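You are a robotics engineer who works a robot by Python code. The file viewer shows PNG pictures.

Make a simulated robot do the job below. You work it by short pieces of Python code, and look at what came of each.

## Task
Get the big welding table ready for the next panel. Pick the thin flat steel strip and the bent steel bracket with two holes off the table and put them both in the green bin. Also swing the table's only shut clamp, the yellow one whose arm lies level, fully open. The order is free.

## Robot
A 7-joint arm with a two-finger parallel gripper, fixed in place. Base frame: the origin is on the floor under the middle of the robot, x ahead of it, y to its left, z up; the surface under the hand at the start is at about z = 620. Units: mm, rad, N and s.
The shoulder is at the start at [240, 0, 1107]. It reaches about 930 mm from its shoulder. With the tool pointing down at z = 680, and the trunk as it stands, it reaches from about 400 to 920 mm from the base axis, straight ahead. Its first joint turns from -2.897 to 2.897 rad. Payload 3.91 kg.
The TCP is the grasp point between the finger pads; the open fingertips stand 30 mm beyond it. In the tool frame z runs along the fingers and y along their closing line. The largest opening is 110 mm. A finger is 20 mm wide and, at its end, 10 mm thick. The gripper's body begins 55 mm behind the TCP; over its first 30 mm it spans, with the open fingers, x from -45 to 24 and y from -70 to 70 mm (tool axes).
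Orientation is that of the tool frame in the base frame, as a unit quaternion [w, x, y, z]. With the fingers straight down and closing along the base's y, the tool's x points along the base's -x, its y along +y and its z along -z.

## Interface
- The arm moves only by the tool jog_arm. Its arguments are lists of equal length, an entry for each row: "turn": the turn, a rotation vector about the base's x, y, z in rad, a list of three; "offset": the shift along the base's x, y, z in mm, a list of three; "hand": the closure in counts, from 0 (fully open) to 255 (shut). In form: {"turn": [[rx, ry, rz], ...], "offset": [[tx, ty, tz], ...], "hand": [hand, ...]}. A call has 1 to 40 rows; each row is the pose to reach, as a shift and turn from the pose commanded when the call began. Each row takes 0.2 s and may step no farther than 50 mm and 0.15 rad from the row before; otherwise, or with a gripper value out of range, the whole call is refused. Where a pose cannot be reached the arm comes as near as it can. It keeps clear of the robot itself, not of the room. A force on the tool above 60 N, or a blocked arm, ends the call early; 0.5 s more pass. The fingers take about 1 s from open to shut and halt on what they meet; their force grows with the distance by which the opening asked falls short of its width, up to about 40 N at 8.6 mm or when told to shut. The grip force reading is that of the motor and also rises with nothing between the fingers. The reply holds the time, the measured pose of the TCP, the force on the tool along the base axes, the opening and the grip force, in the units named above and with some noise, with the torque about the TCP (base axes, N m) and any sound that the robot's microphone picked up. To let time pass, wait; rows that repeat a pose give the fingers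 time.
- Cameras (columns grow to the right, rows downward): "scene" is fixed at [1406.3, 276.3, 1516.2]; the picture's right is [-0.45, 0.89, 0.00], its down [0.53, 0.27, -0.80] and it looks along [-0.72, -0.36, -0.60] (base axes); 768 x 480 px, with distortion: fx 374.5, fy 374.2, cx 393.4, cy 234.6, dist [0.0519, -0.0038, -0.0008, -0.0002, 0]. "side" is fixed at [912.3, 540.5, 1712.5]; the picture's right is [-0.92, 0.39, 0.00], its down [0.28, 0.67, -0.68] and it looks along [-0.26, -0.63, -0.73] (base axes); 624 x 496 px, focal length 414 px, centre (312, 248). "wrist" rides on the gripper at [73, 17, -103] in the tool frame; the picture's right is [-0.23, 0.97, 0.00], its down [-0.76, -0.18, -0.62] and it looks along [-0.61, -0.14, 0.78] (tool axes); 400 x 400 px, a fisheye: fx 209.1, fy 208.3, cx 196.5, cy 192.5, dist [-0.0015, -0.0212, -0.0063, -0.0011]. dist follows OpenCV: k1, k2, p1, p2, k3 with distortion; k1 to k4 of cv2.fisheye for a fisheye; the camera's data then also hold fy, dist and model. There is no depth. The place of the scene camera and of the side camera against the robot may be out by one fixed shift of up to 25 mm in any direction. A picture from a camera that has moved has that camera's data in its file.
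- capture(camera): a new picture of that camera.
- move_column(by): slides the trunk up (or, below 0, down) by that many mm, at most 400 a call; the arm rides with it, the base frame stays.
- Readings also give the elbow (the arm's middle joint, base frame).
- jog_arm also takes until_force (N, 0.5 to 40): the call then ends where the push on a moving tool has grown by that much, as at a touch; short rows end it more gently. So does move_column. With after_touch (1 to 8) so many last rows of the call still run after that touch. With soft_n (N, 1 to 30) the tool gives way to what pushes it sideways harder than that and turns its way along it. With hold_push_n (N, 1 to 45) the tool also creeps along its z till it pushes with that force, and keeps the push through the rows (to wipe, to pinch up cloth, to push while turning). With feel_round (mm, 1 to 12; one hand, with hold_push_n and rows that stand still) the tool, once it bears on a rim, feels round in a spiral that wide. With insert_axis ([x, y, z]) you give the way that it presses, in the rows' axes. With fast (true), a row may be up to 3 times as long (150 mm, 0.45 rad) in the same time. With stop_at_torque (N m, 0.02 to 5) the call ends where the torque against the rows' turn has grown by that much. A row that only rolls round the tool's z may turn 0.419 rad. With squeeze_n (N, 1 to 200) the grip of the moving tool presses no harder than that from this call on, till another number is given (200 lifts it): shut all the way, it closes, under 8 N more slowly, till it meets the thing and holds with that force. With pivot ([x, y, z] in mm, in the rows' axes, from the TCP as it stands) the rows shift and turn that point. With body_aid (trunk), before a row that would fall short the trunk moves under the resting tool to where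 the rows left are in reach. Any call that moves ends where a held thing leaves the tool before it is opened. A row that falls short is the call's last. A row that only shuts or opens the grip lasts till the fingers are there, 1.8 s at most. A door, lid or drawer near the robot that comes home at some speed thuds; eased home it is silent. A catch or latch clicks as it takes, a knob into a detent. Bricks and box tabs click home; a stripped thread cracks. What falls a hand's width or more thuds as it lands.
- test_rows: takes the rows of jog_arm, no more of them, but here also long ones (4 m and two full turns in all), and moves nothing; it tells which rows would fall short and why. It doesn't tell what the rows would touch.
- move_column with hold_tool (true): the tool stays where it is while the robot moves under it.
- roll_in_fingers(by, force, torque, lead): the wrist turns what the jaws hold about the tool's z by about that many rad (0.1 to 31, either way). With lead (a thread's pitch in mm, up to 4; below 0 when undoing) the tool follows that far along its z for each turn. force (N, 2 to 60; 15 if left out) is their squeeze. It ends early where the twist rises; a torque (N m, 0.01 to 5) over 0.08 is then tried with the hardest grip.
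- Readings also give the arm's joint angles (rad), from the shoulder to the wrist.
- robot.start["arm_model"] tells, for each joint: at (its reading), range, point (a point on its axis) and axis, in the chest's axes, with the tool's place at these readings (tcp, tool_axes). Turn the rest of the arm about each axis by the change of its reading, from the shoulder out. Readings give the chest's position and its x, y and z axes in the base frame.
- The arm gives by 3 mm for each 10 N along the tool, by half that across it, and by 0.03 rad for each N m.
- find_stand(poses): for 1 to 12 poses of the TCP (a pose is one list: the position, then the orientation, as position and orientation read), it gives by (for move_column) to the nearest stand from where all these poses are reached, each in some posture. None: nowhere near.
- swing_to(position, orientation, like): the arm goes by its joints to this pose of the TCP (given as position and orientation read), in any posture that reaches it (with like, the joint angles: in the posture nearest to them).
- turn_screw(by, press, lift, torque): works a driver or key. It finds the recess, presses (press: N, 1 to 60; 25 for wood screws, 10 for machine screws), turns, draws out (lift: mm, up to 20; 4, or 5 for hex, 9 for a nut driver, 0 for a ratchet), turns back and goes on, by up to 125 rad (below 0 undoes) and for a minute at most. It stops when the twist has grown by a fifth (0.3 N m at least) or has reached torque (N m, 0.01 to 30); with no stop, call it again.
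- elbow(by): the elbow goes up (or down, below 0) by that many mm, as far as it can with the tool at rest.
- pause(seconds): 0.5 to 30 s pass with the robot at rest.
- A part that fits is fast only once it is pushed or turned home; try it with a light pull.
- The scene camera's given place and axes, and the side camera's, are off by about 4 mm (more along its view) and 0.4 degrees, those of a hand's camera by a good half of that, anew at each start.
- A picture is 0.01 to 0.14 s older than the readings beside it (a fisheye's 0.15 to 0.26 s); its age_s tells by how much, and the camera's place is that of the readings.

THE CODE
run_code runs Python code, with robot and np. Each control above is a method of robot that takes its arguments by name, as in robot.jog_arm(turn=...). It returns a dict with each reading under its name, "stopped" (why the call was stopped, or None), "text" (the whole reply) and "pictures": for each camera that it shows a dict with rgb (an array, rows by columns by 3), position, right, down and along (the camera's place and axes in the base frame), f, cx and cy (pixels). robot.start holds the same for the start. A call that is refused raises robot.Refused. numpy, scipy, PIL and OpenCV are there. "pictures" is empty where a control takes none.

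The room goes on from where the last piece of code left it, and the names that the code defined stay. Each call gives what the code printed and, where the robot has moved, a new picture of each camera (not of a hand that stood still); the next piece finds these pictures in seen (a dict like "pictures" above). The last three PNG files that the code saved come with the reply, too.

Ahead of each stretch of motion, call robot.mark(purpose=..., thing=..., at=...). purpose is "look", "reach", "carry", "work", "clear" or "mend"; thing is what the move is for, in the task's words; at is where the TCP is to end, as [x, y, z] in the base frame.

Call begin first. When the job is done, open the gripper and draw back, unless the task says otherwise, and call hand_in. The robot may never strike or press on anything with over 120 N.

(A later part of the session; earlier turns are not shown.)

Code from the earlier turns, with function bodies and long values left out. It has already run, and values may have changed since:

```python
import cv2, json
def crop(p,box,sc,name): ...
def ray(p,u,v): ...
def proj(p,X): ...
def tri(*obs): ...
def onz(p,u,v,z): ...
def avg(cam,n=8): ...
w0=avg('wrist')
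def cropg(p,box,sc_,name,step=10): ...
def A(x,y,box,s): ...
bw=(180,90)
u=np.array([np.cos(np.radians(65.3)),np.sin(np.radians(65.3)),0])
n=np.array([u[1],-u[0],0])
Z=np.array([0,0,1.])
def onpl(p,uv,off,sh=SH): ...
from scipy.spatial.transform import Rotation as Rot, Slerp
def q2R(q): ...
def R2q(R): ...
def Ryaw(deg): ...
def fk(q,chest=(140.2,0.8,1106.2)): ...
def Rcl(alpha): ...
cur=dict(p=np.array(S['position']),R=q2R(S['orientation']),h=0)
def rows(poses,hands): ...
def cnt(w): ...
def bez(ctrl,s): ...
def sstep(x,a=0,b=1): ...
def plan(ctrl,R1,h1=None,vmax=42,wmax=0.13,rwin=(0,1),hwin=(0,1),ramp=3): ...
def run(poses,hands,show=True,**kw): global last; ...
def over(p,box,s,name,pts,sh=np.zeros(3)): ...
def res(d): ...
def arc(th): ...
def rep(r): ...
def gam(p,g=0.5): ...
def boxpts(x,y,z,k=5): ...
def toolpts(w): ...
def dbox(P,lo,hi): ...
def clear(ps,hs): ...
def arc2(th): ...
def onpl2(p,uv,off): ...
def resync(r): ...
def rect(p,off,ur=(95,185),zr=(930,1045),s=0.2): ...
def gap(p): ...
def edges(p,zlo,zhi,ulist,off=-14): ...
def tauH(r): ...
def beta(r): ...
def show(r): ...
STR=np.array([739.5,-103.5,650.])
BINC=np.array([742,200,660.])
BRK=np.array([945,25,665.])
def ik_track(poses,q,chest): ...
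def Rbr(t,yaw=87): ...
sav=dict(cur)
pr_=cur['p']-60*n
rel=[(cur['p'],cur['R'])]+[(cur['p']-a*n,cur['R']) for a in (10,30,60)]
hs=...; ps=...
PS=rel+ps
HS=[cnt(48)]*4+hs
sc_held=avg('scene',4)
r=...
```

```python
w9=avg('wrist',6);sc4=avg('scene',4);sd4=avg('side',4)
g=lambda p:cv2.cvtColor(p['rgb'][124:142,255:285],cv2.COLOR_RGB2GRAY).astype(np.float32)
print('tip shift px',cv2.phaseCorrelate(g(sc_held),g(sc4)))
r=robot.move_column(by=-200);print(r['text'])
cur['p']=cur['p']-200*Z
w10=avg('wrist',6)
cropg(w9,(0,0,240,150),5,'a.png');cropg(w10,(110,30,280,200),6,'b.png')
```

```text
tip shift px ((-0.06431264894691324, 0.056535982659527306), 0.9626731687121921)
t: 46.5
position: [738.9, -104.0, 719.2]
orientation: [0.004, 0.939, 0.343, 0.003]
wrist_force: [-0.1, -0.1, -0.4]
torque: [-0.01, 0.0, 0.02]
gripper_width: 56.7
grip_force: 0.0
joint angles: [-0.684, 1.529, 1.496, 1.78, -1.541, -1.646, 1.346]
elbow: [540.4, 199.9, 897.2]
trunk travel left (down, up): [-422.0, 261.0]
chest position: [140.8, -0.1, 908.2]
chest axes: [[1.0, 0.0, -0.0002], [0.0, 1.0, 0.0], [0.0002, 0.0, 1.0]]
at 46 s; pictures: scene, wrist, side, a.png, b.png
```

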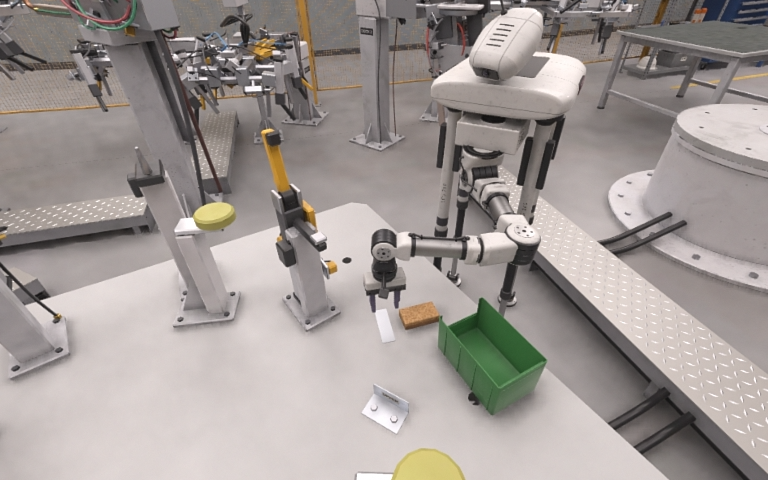

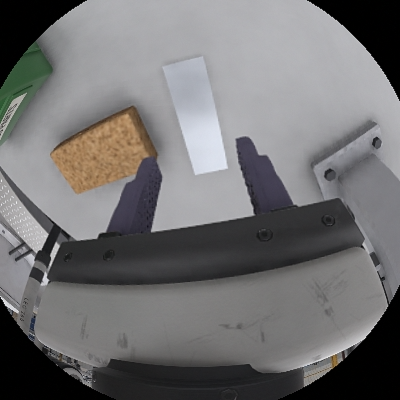

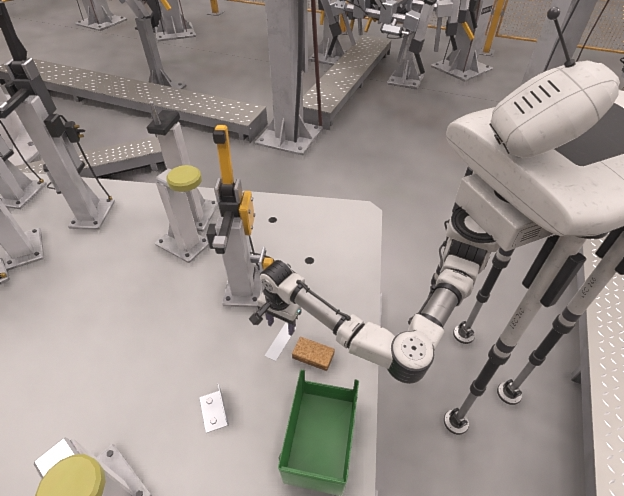

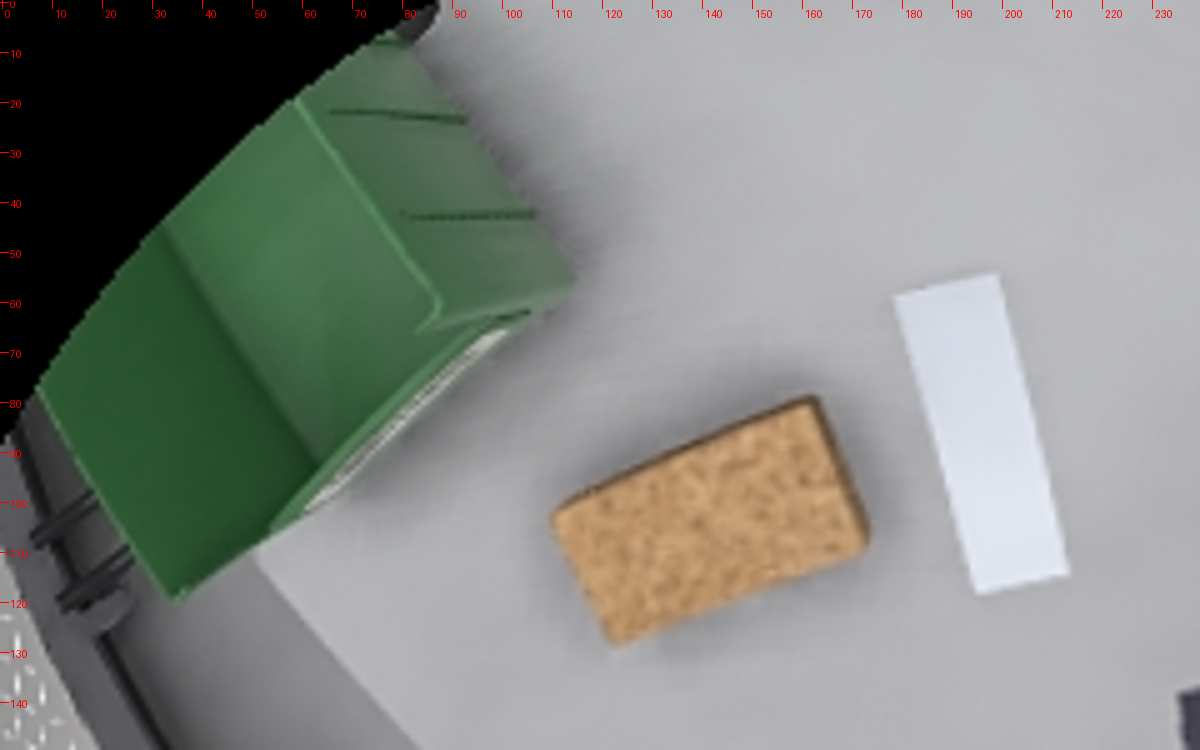

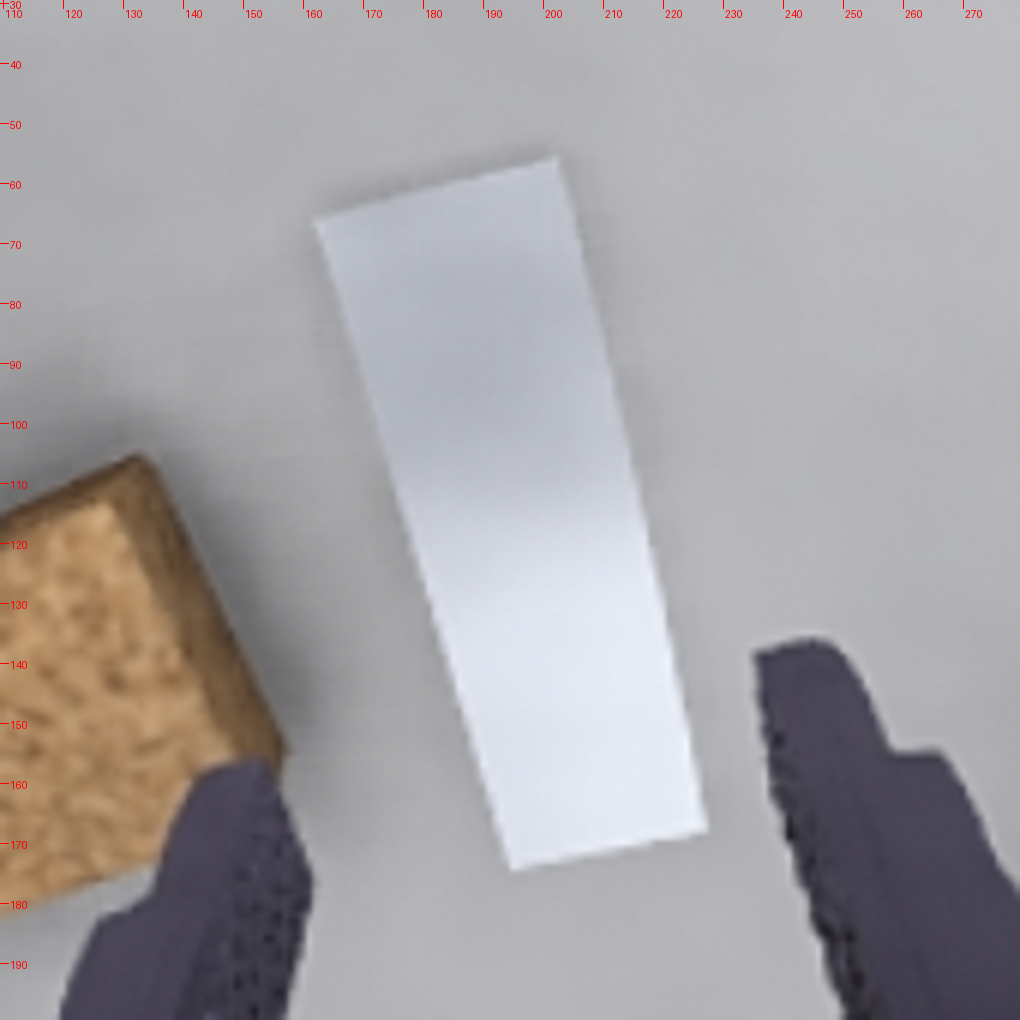

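```python
c10=[(313,220),(558,156),(709,831),(511,872)];c9=[(893,296),(998,272),(1071,574),(977,595)]
C=[]
for a,b_ in zip(c10,c9):
    X=onz(w10,*A(*a,(110,30),6),621);C.append(X)
    print(X,onz(w9,*A(*b_,(0,0),5),621),tri((w10,*A(*a,(110,30),6)),(w9,*A(*b_,(0,0),5))))
C=np.array(C);cen=C.mean(0);ax=(C[0]+C[1]-C[2]-C[3])/2
print(cen,np.linalg.norm(ax),np.degrees(np.arctan2(ax[1],ax[0])),np.linalg.norm(C[0]-C[1]),np.linalg.norm(C[2]-C[3]))
e=ax/np.linalg.norm(ax);f=np.cross(Z,e)
print('cork',[((onz(w10,*A(*a,(110,30),6),621)-cen)@f).round(1) for a in [(148,458),(287,745)]])
# finger tips in the wrist picture against the model
Rm=q2R(r['orientation']);pm=np.array(r['position'])
print(proj(w10,[pm+Rm.apply([10,s*28.35,30]) for s in (1,-1)]),A(753,652,(110,30),6),A(266,757,(110,30),6))
print('bin',tri((w9,*A(440,305,(0,0),5)),(w0,*A(637,458,bw,8))),tri((w9,*A(176,600,(0,0),5)),(w10,0,0))[1],onz(w9,*A(440,305,(0,0),5),744),onz(w9,*A(176,600,(0,0),5),744),onz(w9,*A(298,100,(0,0),5),744),onz(w9,*A(38,390,(0,0),5),744))
cropg(sc4,(350,195,420,270),10,'a.png');cropg(sd4,(230,215,320,300),9,'b.png')
```

```text
[779.2 -47.6 621. ] [781.7 -46.5 621. ] (array([781.7, -48.3, 636. ]), [1.2, 1.2])
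[804.3 -76.2 621. ] [806.6 -75.9 621. ] (array([805.3, -75.6, 640.5]), [1.2, 1.2])
[ 710.  -157.9  621. ] [ 712.7 -156.6  621. ] (array([ 714.4, -154.3,  629.9]), [0.5, 0.5])
[ 684.8 -129.   621. ] [ 687.9 -128.   621. ] (array([ 690.4, -126.4,  630.3]), [0.3, 0.3])
[ 744.575 -102.675  621.   ] 124.70896118563415 40.83800123715996 38.05220098759066 38.343839140075715
cork [np.float64(56.7), np.float64(51.6)]
[[235.31579014 138.02731919]
 [156.24285913 154.38931499]] (235.0, 138.16666666666669) (153.83333333333334, 155.66666666666669)
bin (array([744. ,  68.4, 735.3]), [0.7, 0.7]) [69.7, 69.7] [745.6  63.5 744. ] [626.6 140.9 744. ] [801.9 147.5 744. ] [689.3 242.3 744. ]
at 46 s; pictures: a.png, b.png
```

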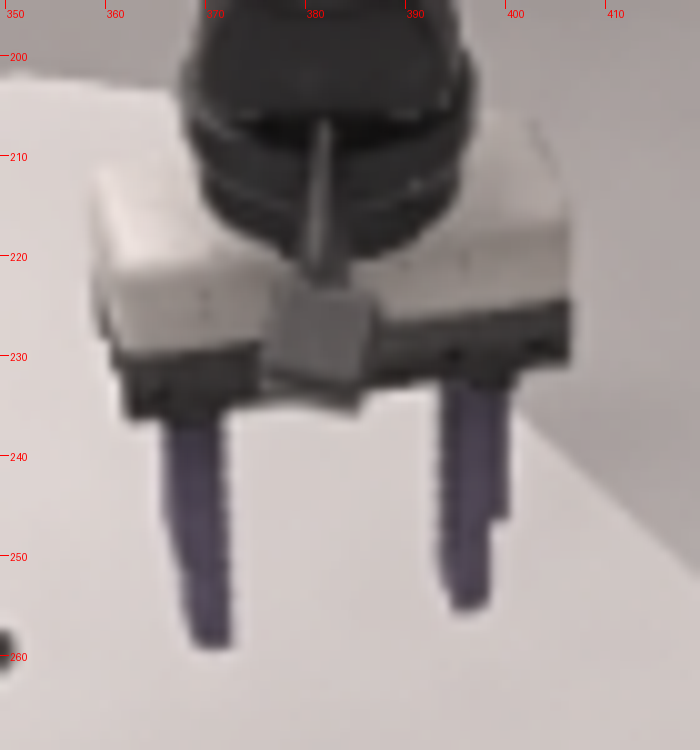

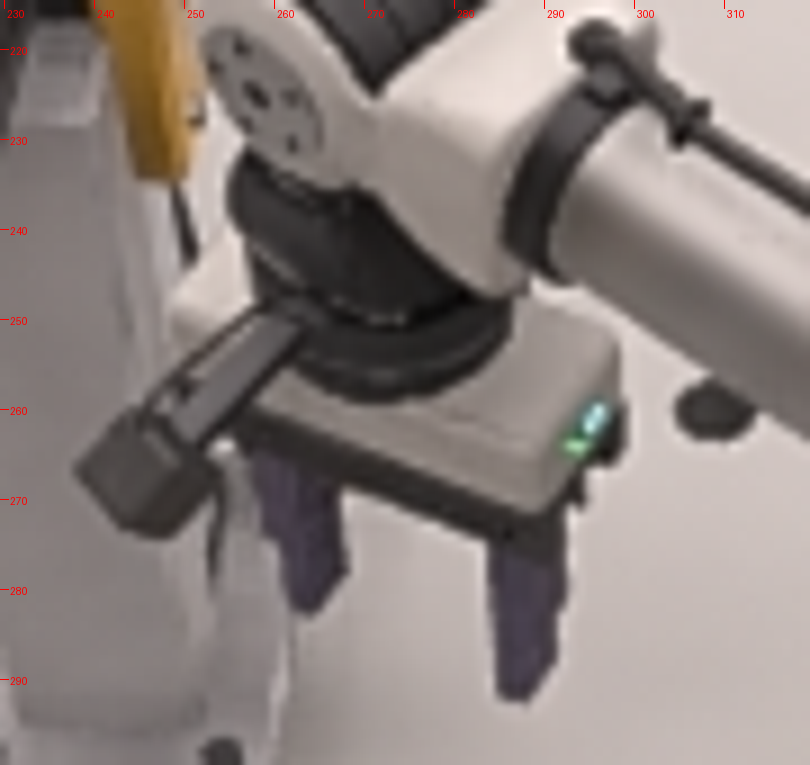

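```python
STR=np.array([742,-103.5,650.]);Rst=Ryaw(220.9)
ps,hs=plan([[STR[0],STR[1],690],[STR[0],STR[1],661]],Rst,cur['h'],vmax=25,ramp=1)
r=run(ps,hs,show=False);print(r['position'],r['wrist_force'],r['stopped'])
if not r['stopped']:
    zs_=np.arange(659.5,640,-1.5)
    r=run([(np.array([STR[0],STR[1],z]),Rst) for z in zs_],[cur['h']]*len(zs_),until_force=4)
```

```text
[739.3, -102.2, 660.5] [-0.1, -0.2, -0.2] None
t: 50.1
position: [741.0, -103.2, 650.5]
orientation: [-0.002, 0.937, 0.348, 0.001]
wrist_force: [0.2, -1.0, -0.2]
torque: [0.01, -0.02, -0.02]
gripper_width: 56.7
grip_force: 0.1
joint angles: [-0.679, 1.454, 1.6, 1.759, -1.447, -1.564, 1.351]
elbow: [539.4, 197.0, 859.2]
joints allow a turn about the tool's z of: [1.571, -4.363]
trunk travel left (down, up): [-420.0, 262.0]
chest position: [140.1, -0.7, 904.1]
chest axes: [[1.0, 0.0, 0.0], [0.0, 1.0, 0.0], [0.0, 0.0, 1.0]]
stopped in row 10: the force on the tool changed by as much as was asked; the commanded pose now lies on the row's line, as far along as the tool got 
stopped: stopped in row 10: the force on the tool changed by as much as was asked; the commanded pose now lies on the row's line, as far along as the tool got aim [ 742.  -103.5  641.5] rot err [ 0.004 -0.    -0.003]
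at 50 s; pictures: scene, wrist, side
```

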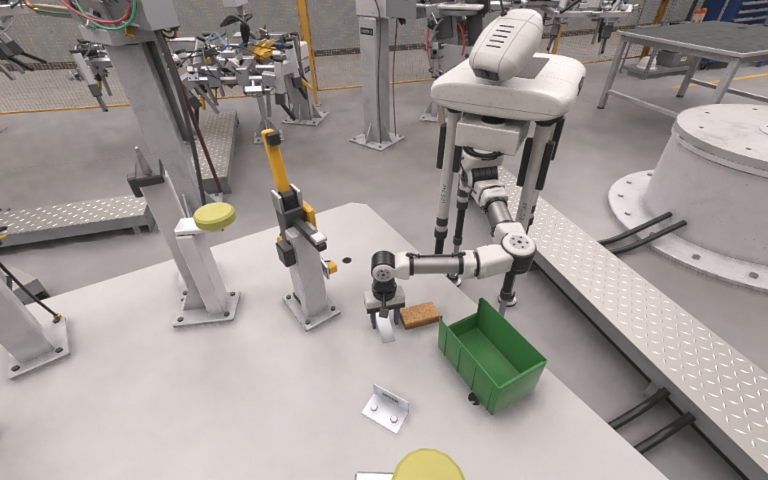

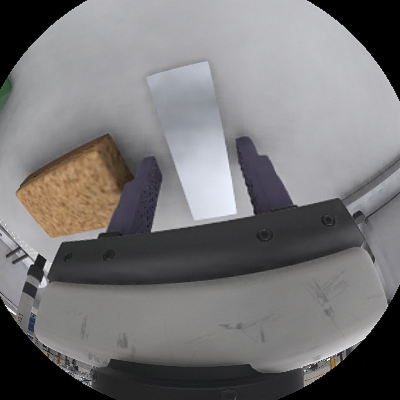

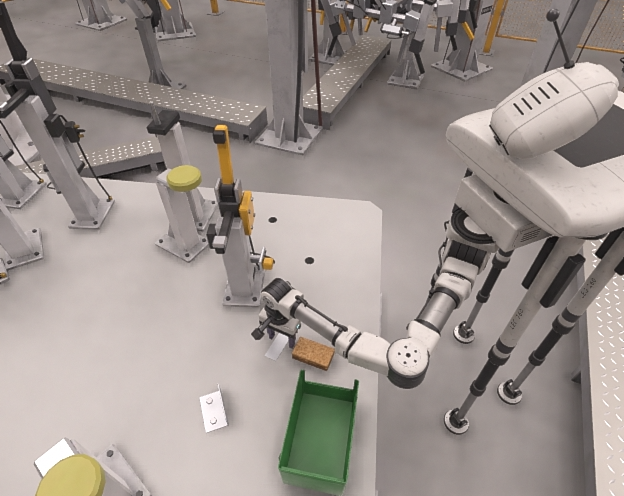

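```python
cur['p']=np.array([742,-103.5,650.5]);cur['R']=Rst
p_=cur['p']-1.2*Z
r=run([(p_,Rst),(p_,Rst)],[cur['h'],255],squeeze_n=18)
cropg(avg('wrist',4),(130,90,280,230),6,'a.png')
```

```text
t: 51.7
position: [741.3, -103.3, 650.5]
orientation: [0.0, 0.938, 0.348, -0.001]
wrist_force: [-0.4, 0.1, 3.2]
torque: [-0.01, 0.01, -0.01]
gripper_width: 37.6
grip_force: 14.9
joint angles: [-0.679, 1.452, 1.6, 1.756, -1.449, -1.564, 1.353]
elbow: [541.2, 198.9, 857.9]
joints allow a turn about the tool's z of: [1.571, -4.363]
trunk travel left (down, up): [-420.0, 262.0]
chest position: [140.0, -0.7, 904.2]
chest axes: [[1.0, 0.0, 0.0002], [0.0, 1.0, -0.0001], [-0.0002, 0.0001, 1.0]] 
stopped: None aim [ 742.  -103.5  649.3] rot err [-0.001  0.002 -0.003]
at 52 s; pictures: scene, wrist, side, a.png
```

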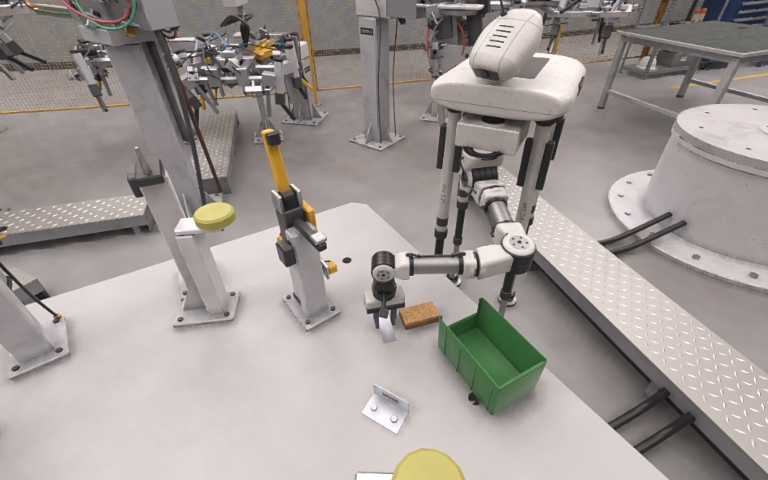

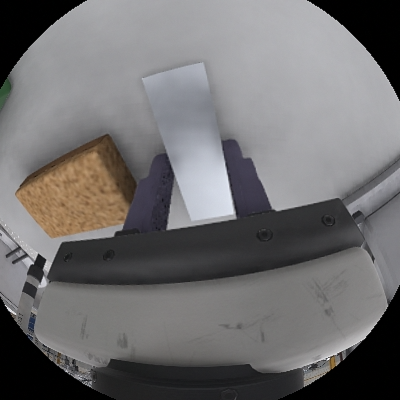

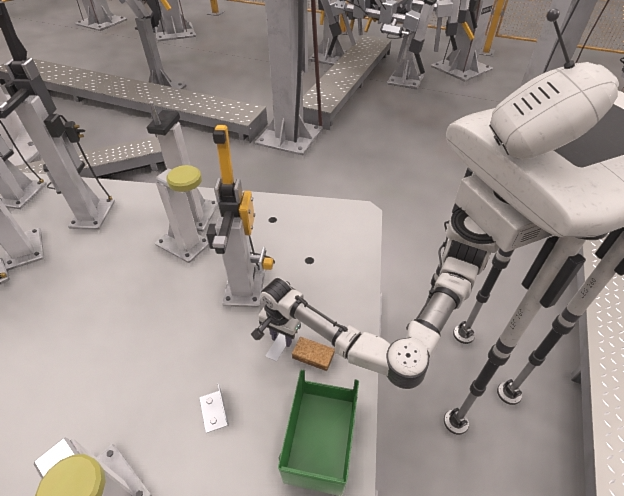

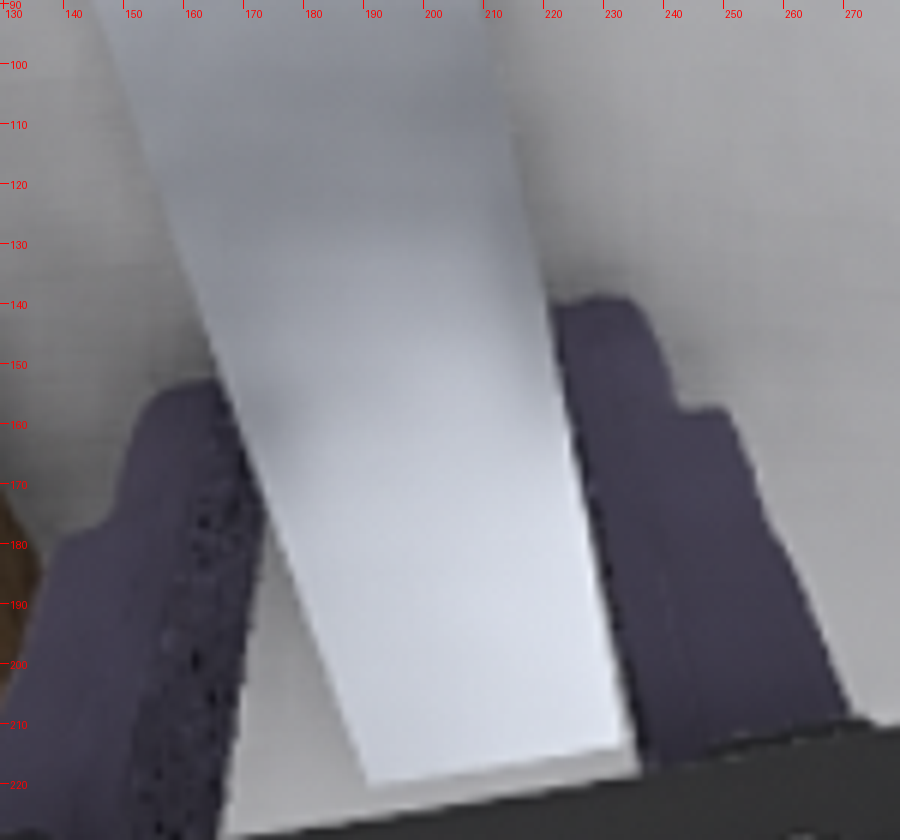

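```python
bu=np.array([np.cos(np.radians(56.4)),np.sin(np.radians(56.4)),0]);bv=np.cross(Z,bu)
BC=np.array([744.5,198.5,0])
tgt=BC-18*bu+Z*795
robot.mark(purpose='carry',thing='the thin flat steel strip into the green bin',at=(BC-18*bu+Z*657).round(1).tolist())
sav=dict(cur);lift=[(cur['p']+Z*a,Rst) for a in (3,9,20)]
cur['p']=lift[-1][0]
ps,hs=plan([[742,-103.5,860],tgt+np.array([0,-90,70]),tgt],Ryaw(236.4),255,vmax=32,ramp=2,rwin=(.15,.95))
cur.update(sav)
print(np.array([p for p,_ in ps]).round())
print(robot.test_rows(**rows(lift+ps+[(BC-18*bu+Z*655,Ryaw(236.4))],[255]*(len(ps)+4)))['text'])
r=run(lift+ps,[255]*(len(ps)+3))
w11=avg('wrist',6);cropg(w11,(60,0,340,240),4,'a.png')
```

```text
[[ 742. -103.  681.]
 [ 742. -101.  705.]
 [ 742.  -94.  734.]
 [ 741.  -83.  761.]
 [ 741.  -66.  785.]
 [ 740.  -45.  806.]
 [ 739.  -19.  821.]
 [ 738.    9.  831.]
 [ 737.   38.  836.]
 [ 737.   68.  836.]
 [ 736.   97.  832.]
 [ 735.  126.  825.]
 [ 735.  153.  814.]
 [ 735.  174.  802.]
 [ 735.  184.  795.]]
every row is in reach
t: 55.9
position: [733.4, 184.9, 794.1]
orientation: [0.001, 0.882, 0.47, 0.001]
wrist_force: [-0.2, -0.4, -0.5]
torque: [0.0, -0.01, -0.01]
gripper_width: 37.3
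grip_force: 15.6
joint angles: [-1.206, 1.696, 1.442, 1.676, -1.709, -1.682, 1.674]
elbow: [401.2, 319.7, 954.3]
joints allow a turn about the tool's z of: [1.222, -4.712]
trunk travel left (down, up): [-420.0, 262.0]
chest position: [140.1, -0.7, 904.0]
chest axes: [[1.0, 0.0, -0.0001], [0.0, 1.0, 0.0], [0.0001, 0.0, 1.0]] 
stopped: None aim [734.5 183.5 795. ] rot err [-0.001 -0.003 -0.005]
at 56 s; pictures: scene, wrist, side, a.png
```

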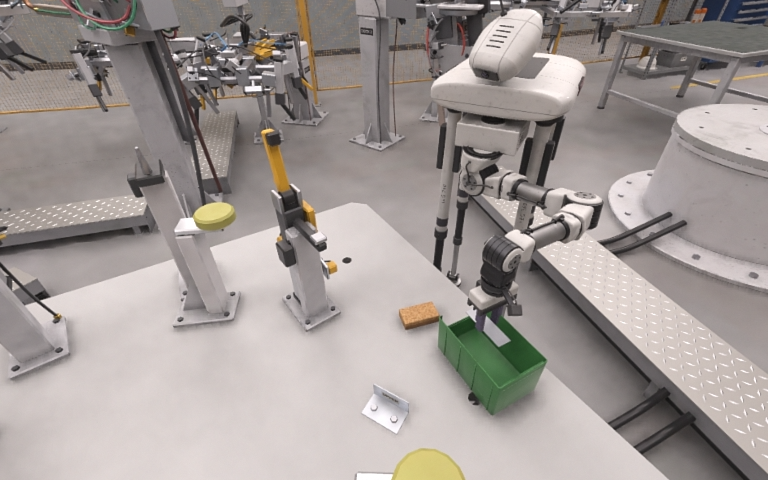

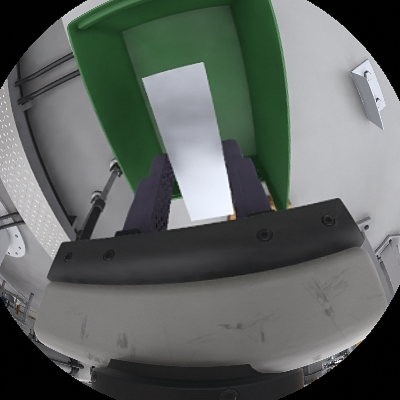

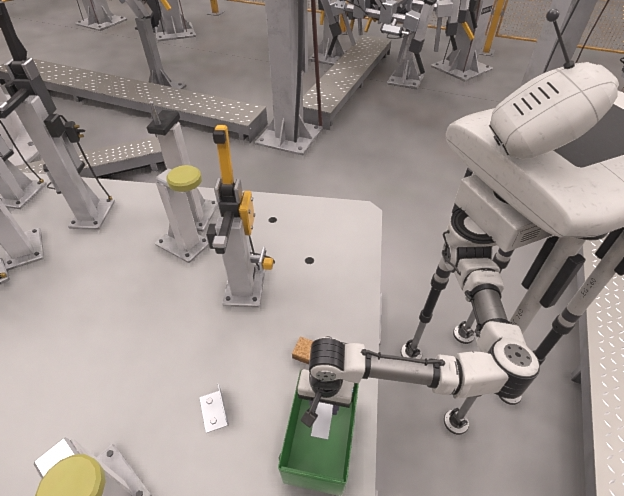

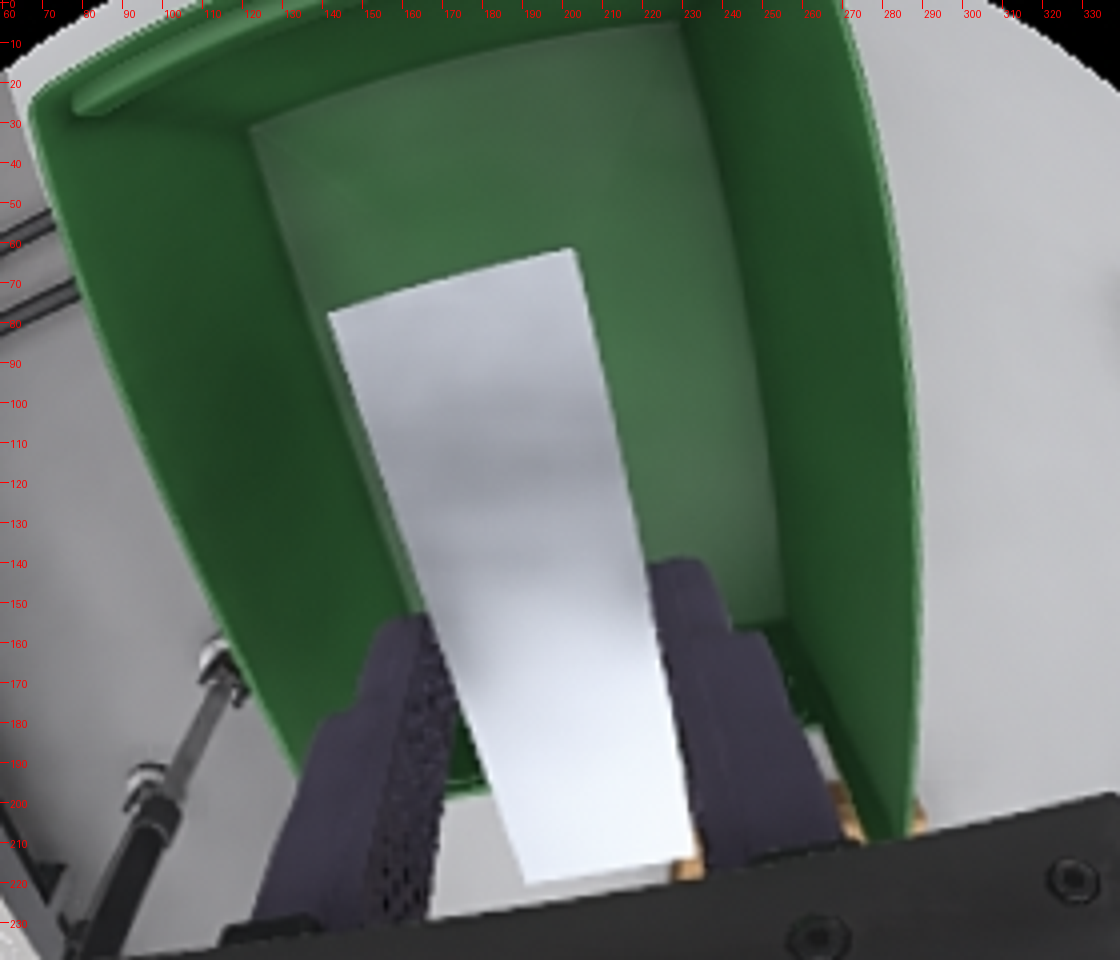

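```python
def bco(X): return np.array([(X-BC)@bu,(X-BC)@bv]).round(1)
for nm,a,z in [('L1',(38,115),743),('L2',(112,370),743),('L3',(220,610),743),('L4',(300,765),743),('R1',(838,15),743),('R2',(905,350),743),('R3',(915,600),743),('R4',(908,810),743),('fl_bl',(250,130),624),('fl_br',(680,22),624),('fl_fr',(785,622),624),('fl_l',(410,610),624),('lip',(250,25),735)]:
    print(nm,bco(onz(w11,*A(*a,(60,0),4),z)))
print('tcp',bco(np.array(r['position'])))
# body width from wrist picture: lower edge corners at tool z=-55
Rm=q2R(r['orientation']);pm=np.array(r['position'])
for a in [(61,241),(340,198)]: print(Rm.inv().apply(onz(w11,*a,pm[2]+55)-pm).round(1))
for a in [(47,282),(366,247)]: print(Rm.inv().apply(onz(w11,*a,pm[2]+73)-pm).round(1))
cropg(w11,(335,50,400,140),11,'a.png')
sc5=avg('scene',4);sd5=avg('side',4)
over(sd5,(270,330,380,496),6,'b.png',[pm+Rm.apply([x,y,-98]) for x in(-24,24) for y in (-60,60)],np.array([11,17.5,2]))
```

```text
L1 [115.4  72. ]
L2 [53.1 73.6]
L3 [-4.7 72.4]
L4 [-48.7  71.4]
R1 [ 88.8 -74.5]
R2 [ 19.1 -75. ]
R3 [-36.5 -74.4]
R4 [-98.8 -74.5]
fl_bl [113.7  66.7]
fl_br [114.4 -69.2]
fl_fr [-106.8  -68. ]
fl_l [-70.7  67.3]
lip [113.5  28.2]
tcp [-17.5   1.7]
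[ 21.5 -58.6 -55.1]
[ 20.9  56.7 -54.8]
[ 13.6 -67.5 -73.2]
[ 11.8  62.5 -72.8]
at 56 s; pictures: a.png, b.png
```

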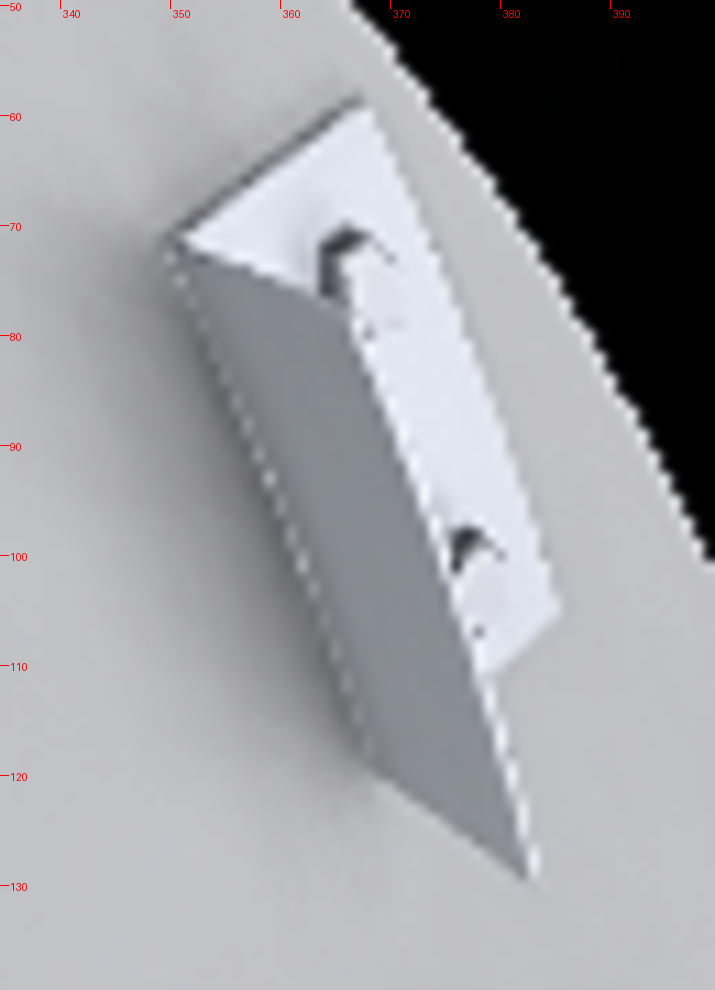

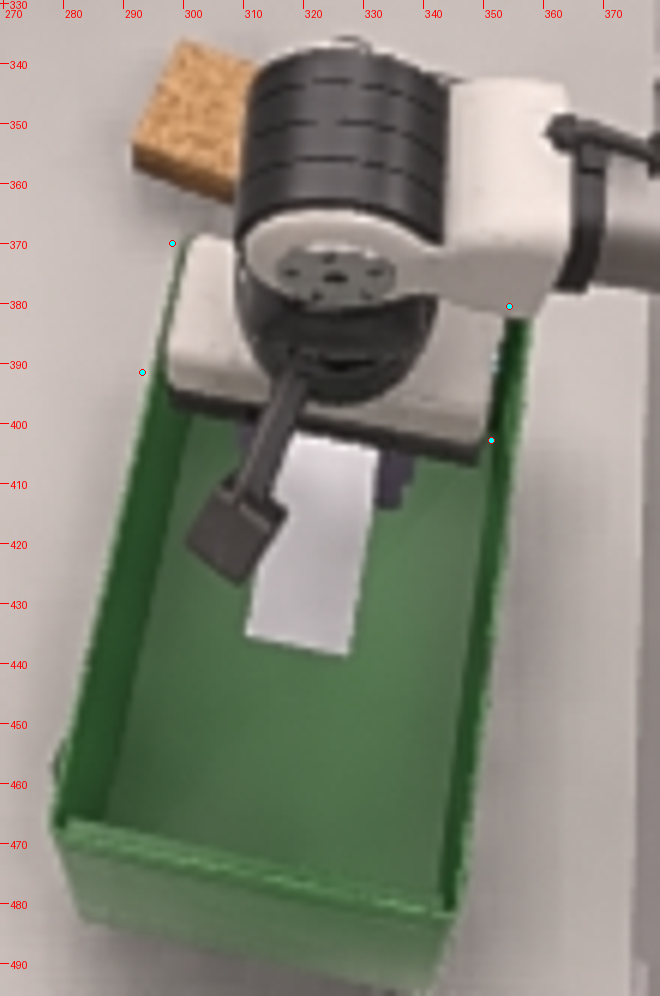

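```python
BC=BC-1.2*bv
Rb=Ryaw(236.4);pl=BC-18*bu+Z*657
ps,hs=plan([pl+Z*100,pl],Rb,255,vmax=25,ramp=3)
r=run(ps,hs)
if not r['stopped'] and np.linalg.norm(r['wrist_force'])<6:
    robot.mark(purpose='clear',thing='the thin flat steel strip',at=(pl+Z*150).round(1).tolist())
    r=run([ps[-1]],[cnt(48)])
b7=(335,50)
for nm,a,z in [('top_far',(350,312),660),('top_near',(535,882),660),('bend_far',(168,240),621),('bend_near',(372,762),621),('c_far',(365,102),623),('c_near',(562,608),623)]:
    print(nm,onz(w11,*A(*a,b7,11),z))
```

```text
t: 58.0
position: [734.9, 182.2, 655.9]
orientation: [0.001, 0.882, 0.47, 0.001]
wrist_force: [-0.2, 0.2, -0.7]
torque: [-0.01, -0.03, 0.0]
gripper_width: 37.3
grip_force: 15.3
joint angles: [-1.204, 1.51, 1.641, 1.698, -1.501, -1.508, 1.663]
elbow: [402.4, 323.6, 887.6]
joints allow a turn about the tool's z of: [1.222, -4.712]
trunk travel left (down, up): [-420.0, 262.0]
chest position: [139.0, -0.0, 910.1]
chest axes: [[1.0, 0.0, -0.0003], [0.0, 1.0, -0.0001], [0.0003, 0.0001, 1.0]] 
stopped: None aim [735.5 182.8 657. ] rot err [-0.001 -0.003 -0.005]
t: 58.7
position: [734.7, 182.3, 656.3]
orientation: [0.001, 0.882, 0.47, 0.001]
wrist_force: [0.5, 0.4, 0.2]
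mean force: [0.01, 0.21, -0.68]
torque: [0.0, 0.04, -0.05]
gripper_width: 47.4
grip_force: 0.1
joint angles: [-1.206, 1.51, 1.639, 1.698, -1.499, -1.508, 1.663]
elbow: [402.4, 323.6, 887.6]
joints allow a turn about the tool's z of: [1.222, -4.712]
trunk travel left (down, up): [-425.0, 258.0]
chest position: [138.8, -0.0, 910.1]
chest axes: [[1.0, 0.0, 0.0], [0.0, 1.0, 0.0], [0.0, 0.0, 1.0]] 
stopped: None aim [735.5 182.8 657. ] rot err [-0.001 -0.003 -0.005]
top_far [956.9  74.5 660. ]
top_near [952.  -25.2 660. ]
bend_far [955.2  77.2 621. ]
bend_near [949.3 -19.7 621. ]
c_far [1011.4   74.4  623. ]
c_near [1008.   -23.5  623. ]
at 59 s; pictures: scene, wrist, side
```

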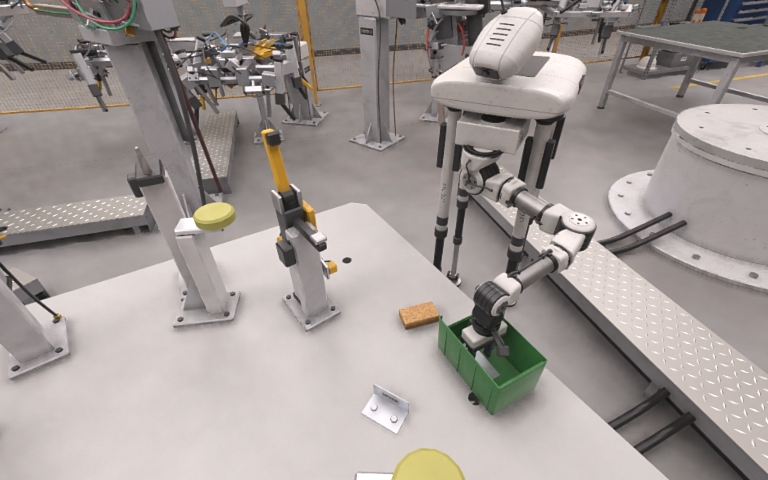

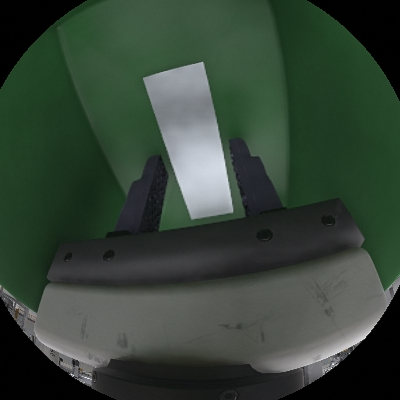

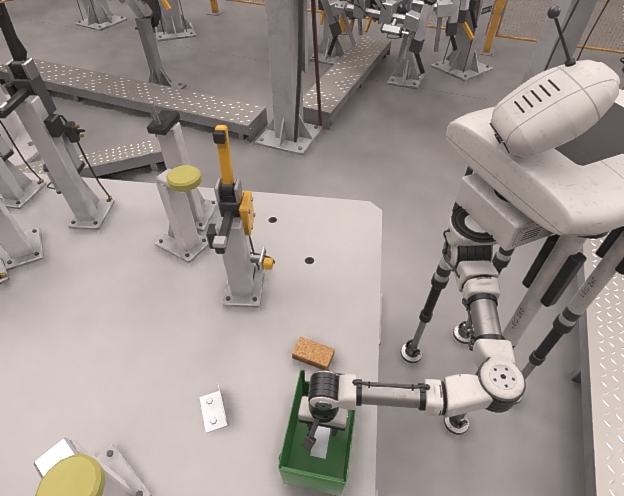

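```python
Rk=Rbr(10);zk=Rk.apply([0,0,1])
grip=np.array([950.5,25,649.])   # middle of the pads' contact on the upright
BRK=grip-19*zk
pre=BRK-62*zk
sav=dict(cur);up=[(cur['p']+Z*a,Rb) for a in (8,28,58,92)]
cur['p']=up[-1][0]
ps,hs=plan([cur['p']+Z*110,[880,60,850],pre-60*zk,pre],Rk,cnt(36),vmax=36,ramp=1.5,rwin=(.12,.9),hwin=(.1,.8))
cur.update(sav)
for p,R in ps: print(p.round(),bco(p))
print(robot.test_rows(**rows(up+ps+[(BRK,Rk)],[100]*(len(ps)+5)))['text'])
```

```text
[737. 182. 766.] [-18.2  -1.8]
[749. 171. 796.] [-20.  -17.5]
[770. 154. 816.] [-23.2 -45.1]
[795. 133. 825.] [-26.7 -77.6]
[822. 111. 827.] [ -30.3 -111.6]
[848.  89. 823.] [ -33.6 -145.4]
[874.  69. 814.] [ -36.5 -178. ]
[897.  50. 798.] [ -38.7 -208.2]
[918.  36. 775.] [ -39.7 -233.6]
[932.  27. 745.] [ -38.9 -250.3]
[936.  26. 729.] [ -37.7 -254.3]
every row is in reach
at 59 s; pictures: scene, wrist, side
```

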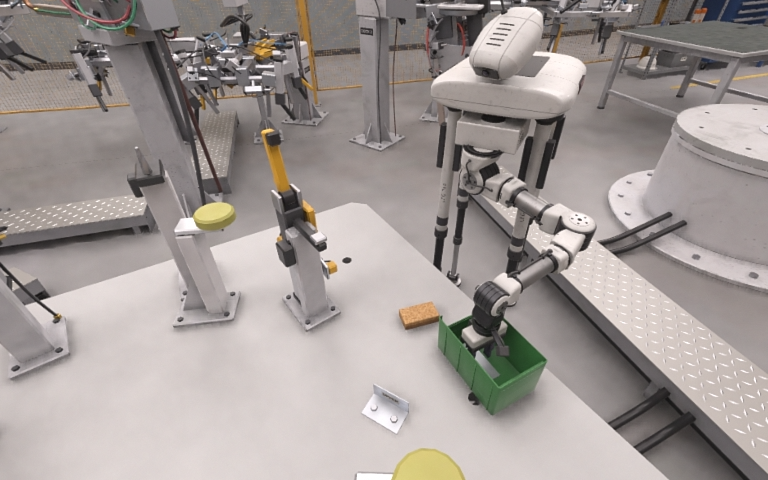

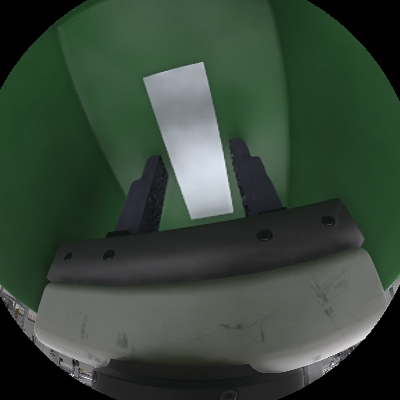

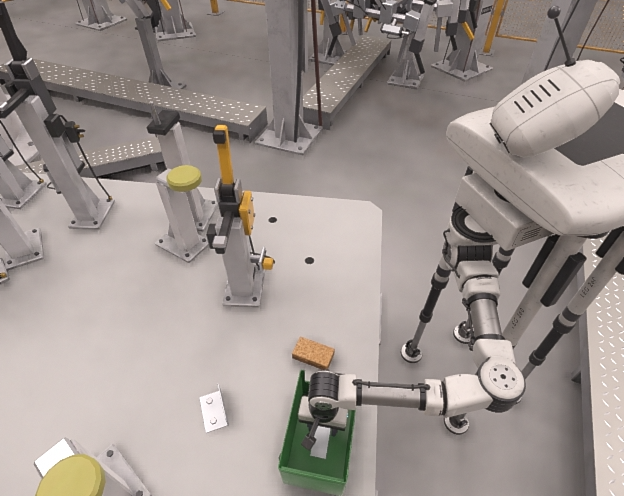

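```python
robot.mark(purpose='reach',thing='the bent steel bracket',at=BRK.round(1).tolist())
up=[(cur['p']+Z*a,Rb) for a in (8,26,52,80)]
r=run(up+ps,[cnt(48)]*4+hs)
w12=avg('wrist',6);cropg(w12,(130,40,300,190),6,'a.png')
```

```text
t: 62.2
position: [935.5, 26.3, 727.5]
orientation: [0.062, 0.722, 0.686, 0.063]
wrist_force: [-0.2, 0.5, -0.4]
torque: [-0.02, -0.02, 0.0]
gripper_width: 36.4
grip_force: 0.1
joint angles: [-0.56, 1.604, 1.569, 1.038, -1.52, -1.431, 1.138]
elbow: [564.3, 161.6, 922.7]
joints allow a turn about the tool's z of: [1.745, -4.189]
trunk travel left (down, up): [-425.0, 258.0]
chest position: [138.8, -0.0, 910.0]
chest axes: [[1.0, 0.0, 0.0001], [0.0, 1.0, -0.0001], [-0.0001, 0.0001, 1.0]] 
stopped: None aim [936.5  25.7 728.8] rot err [ 0.006 -0.003  0.002]
at 62 s; pictures: scene, wrist, side, a.png
```

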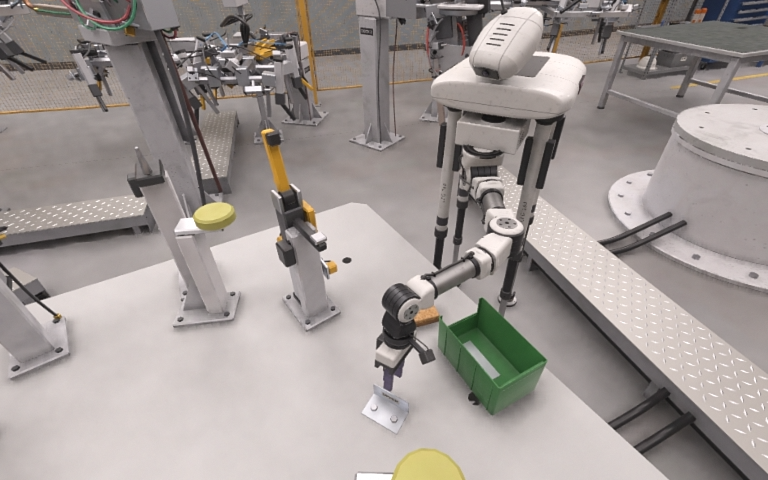

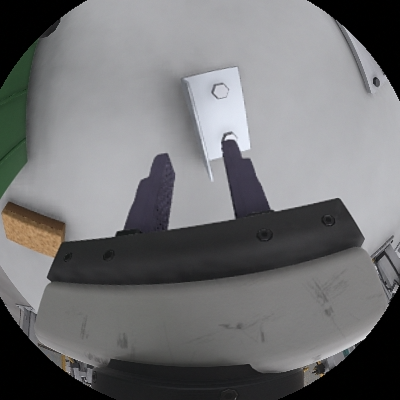

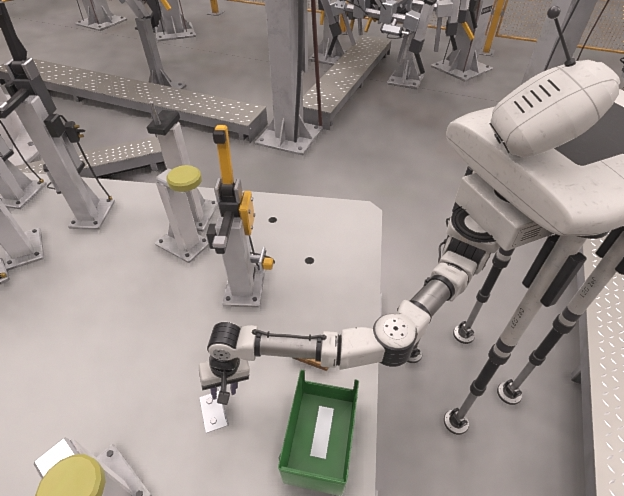

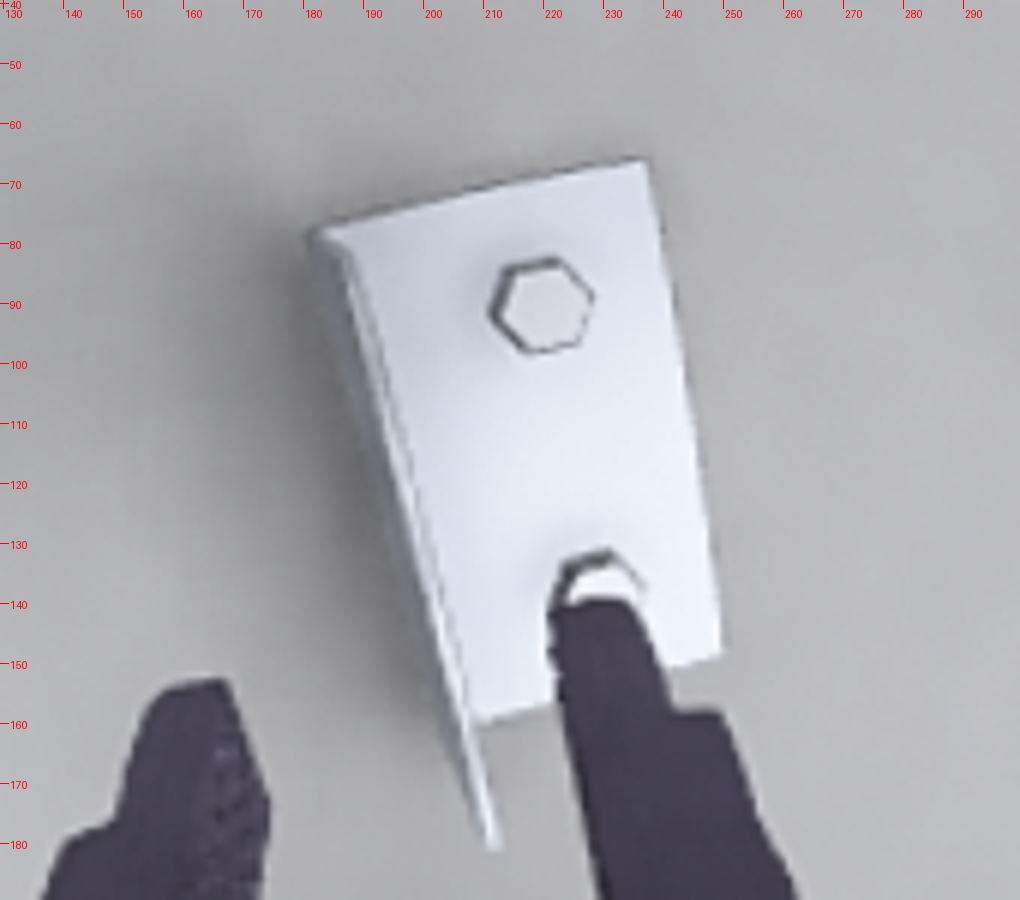

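```python
b8=(130,40)
t1=onz(w12,*A(343,248,b8,6),660.5);t2=onz(w12,*A(494,848,b8,6),660.5);print(t1,t2,np.degrees(np.arctan2(*(t1-t2)[[1,0]])))
print([onz(w12,*A(*a,b8,6),622.5) for a in [(308,234),(647,159),(725,651)]])
yaw=np.degrees(np.arctan2(*(t1-t2)[[1,0]]))
mid=(t1+t2)/2+np.array([-2,-1.5,0])
Rk=Rbr(9,yaw);zk=Rk.apply([0,0,1])
grip=np.array([mid[0]-3.5,mid[1],648.]);BRK=grip-18*zk;print(BRK)
ps,hs=plan([BRK-30*zk,BRK],Rk,cnt(36),vmax=20,ramp=1.5)
print(robot.test_rows(**rows(ps,hs))['text'])
r=run(ps,hs,show=False);print(r['position'],r['wrist_force'],r['stopped'])
if not r['stopped']:
    r=run([ps[-1]],[255],squeeze_n=30)
```

```text
[952.7  75.9 660.5] [947.7 -25.2 660.5] 87.16868769509077
[array([951.7,  75.3, 622.5]), array([1010.3,   73. ,  622.5]), array([1005.8,  -24.7,  622.5])]
[941.88761692  23.98908917 665.77839013]
every row is in reach
[941.5, 25.0, 664.4] [-0.6, -0.2, 0.3] None
t: 65.2
position: [941.8, 25.0, 664.6]
orientation: [0.055, 0.723, 0.686, 0.058]
wrist_force: [0.9, 0.2, 0.1]
mean force: [0.12, 0.01, 0.1]
torque: [0.0, 0.01, 0.04]
gripper_width: 2.7
grip_force: 39.9
joint angles: [-0.522, 1.527, 1.621, 0.97, -1.492, -1.36, 1.162]
elbow: [570.9, 148.6, 892.3]
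joints allow a turn about the tool's z of: [1.745, -4.189]
trunk travel left (down, up): [-425.0, 258.0]
chest position: [140.5, 0.3, 908.9]
chest axes: [[1.0, 0.0, 0.0], [0.0, 1.0, 0.0], [0.0, 0.0, 1.0]] 
stopped: None aim [941.9  24.  665.8] rot err [ 0.008 -0.003 -0.002]
at 65 s; pictures: scene, wrist, side
```

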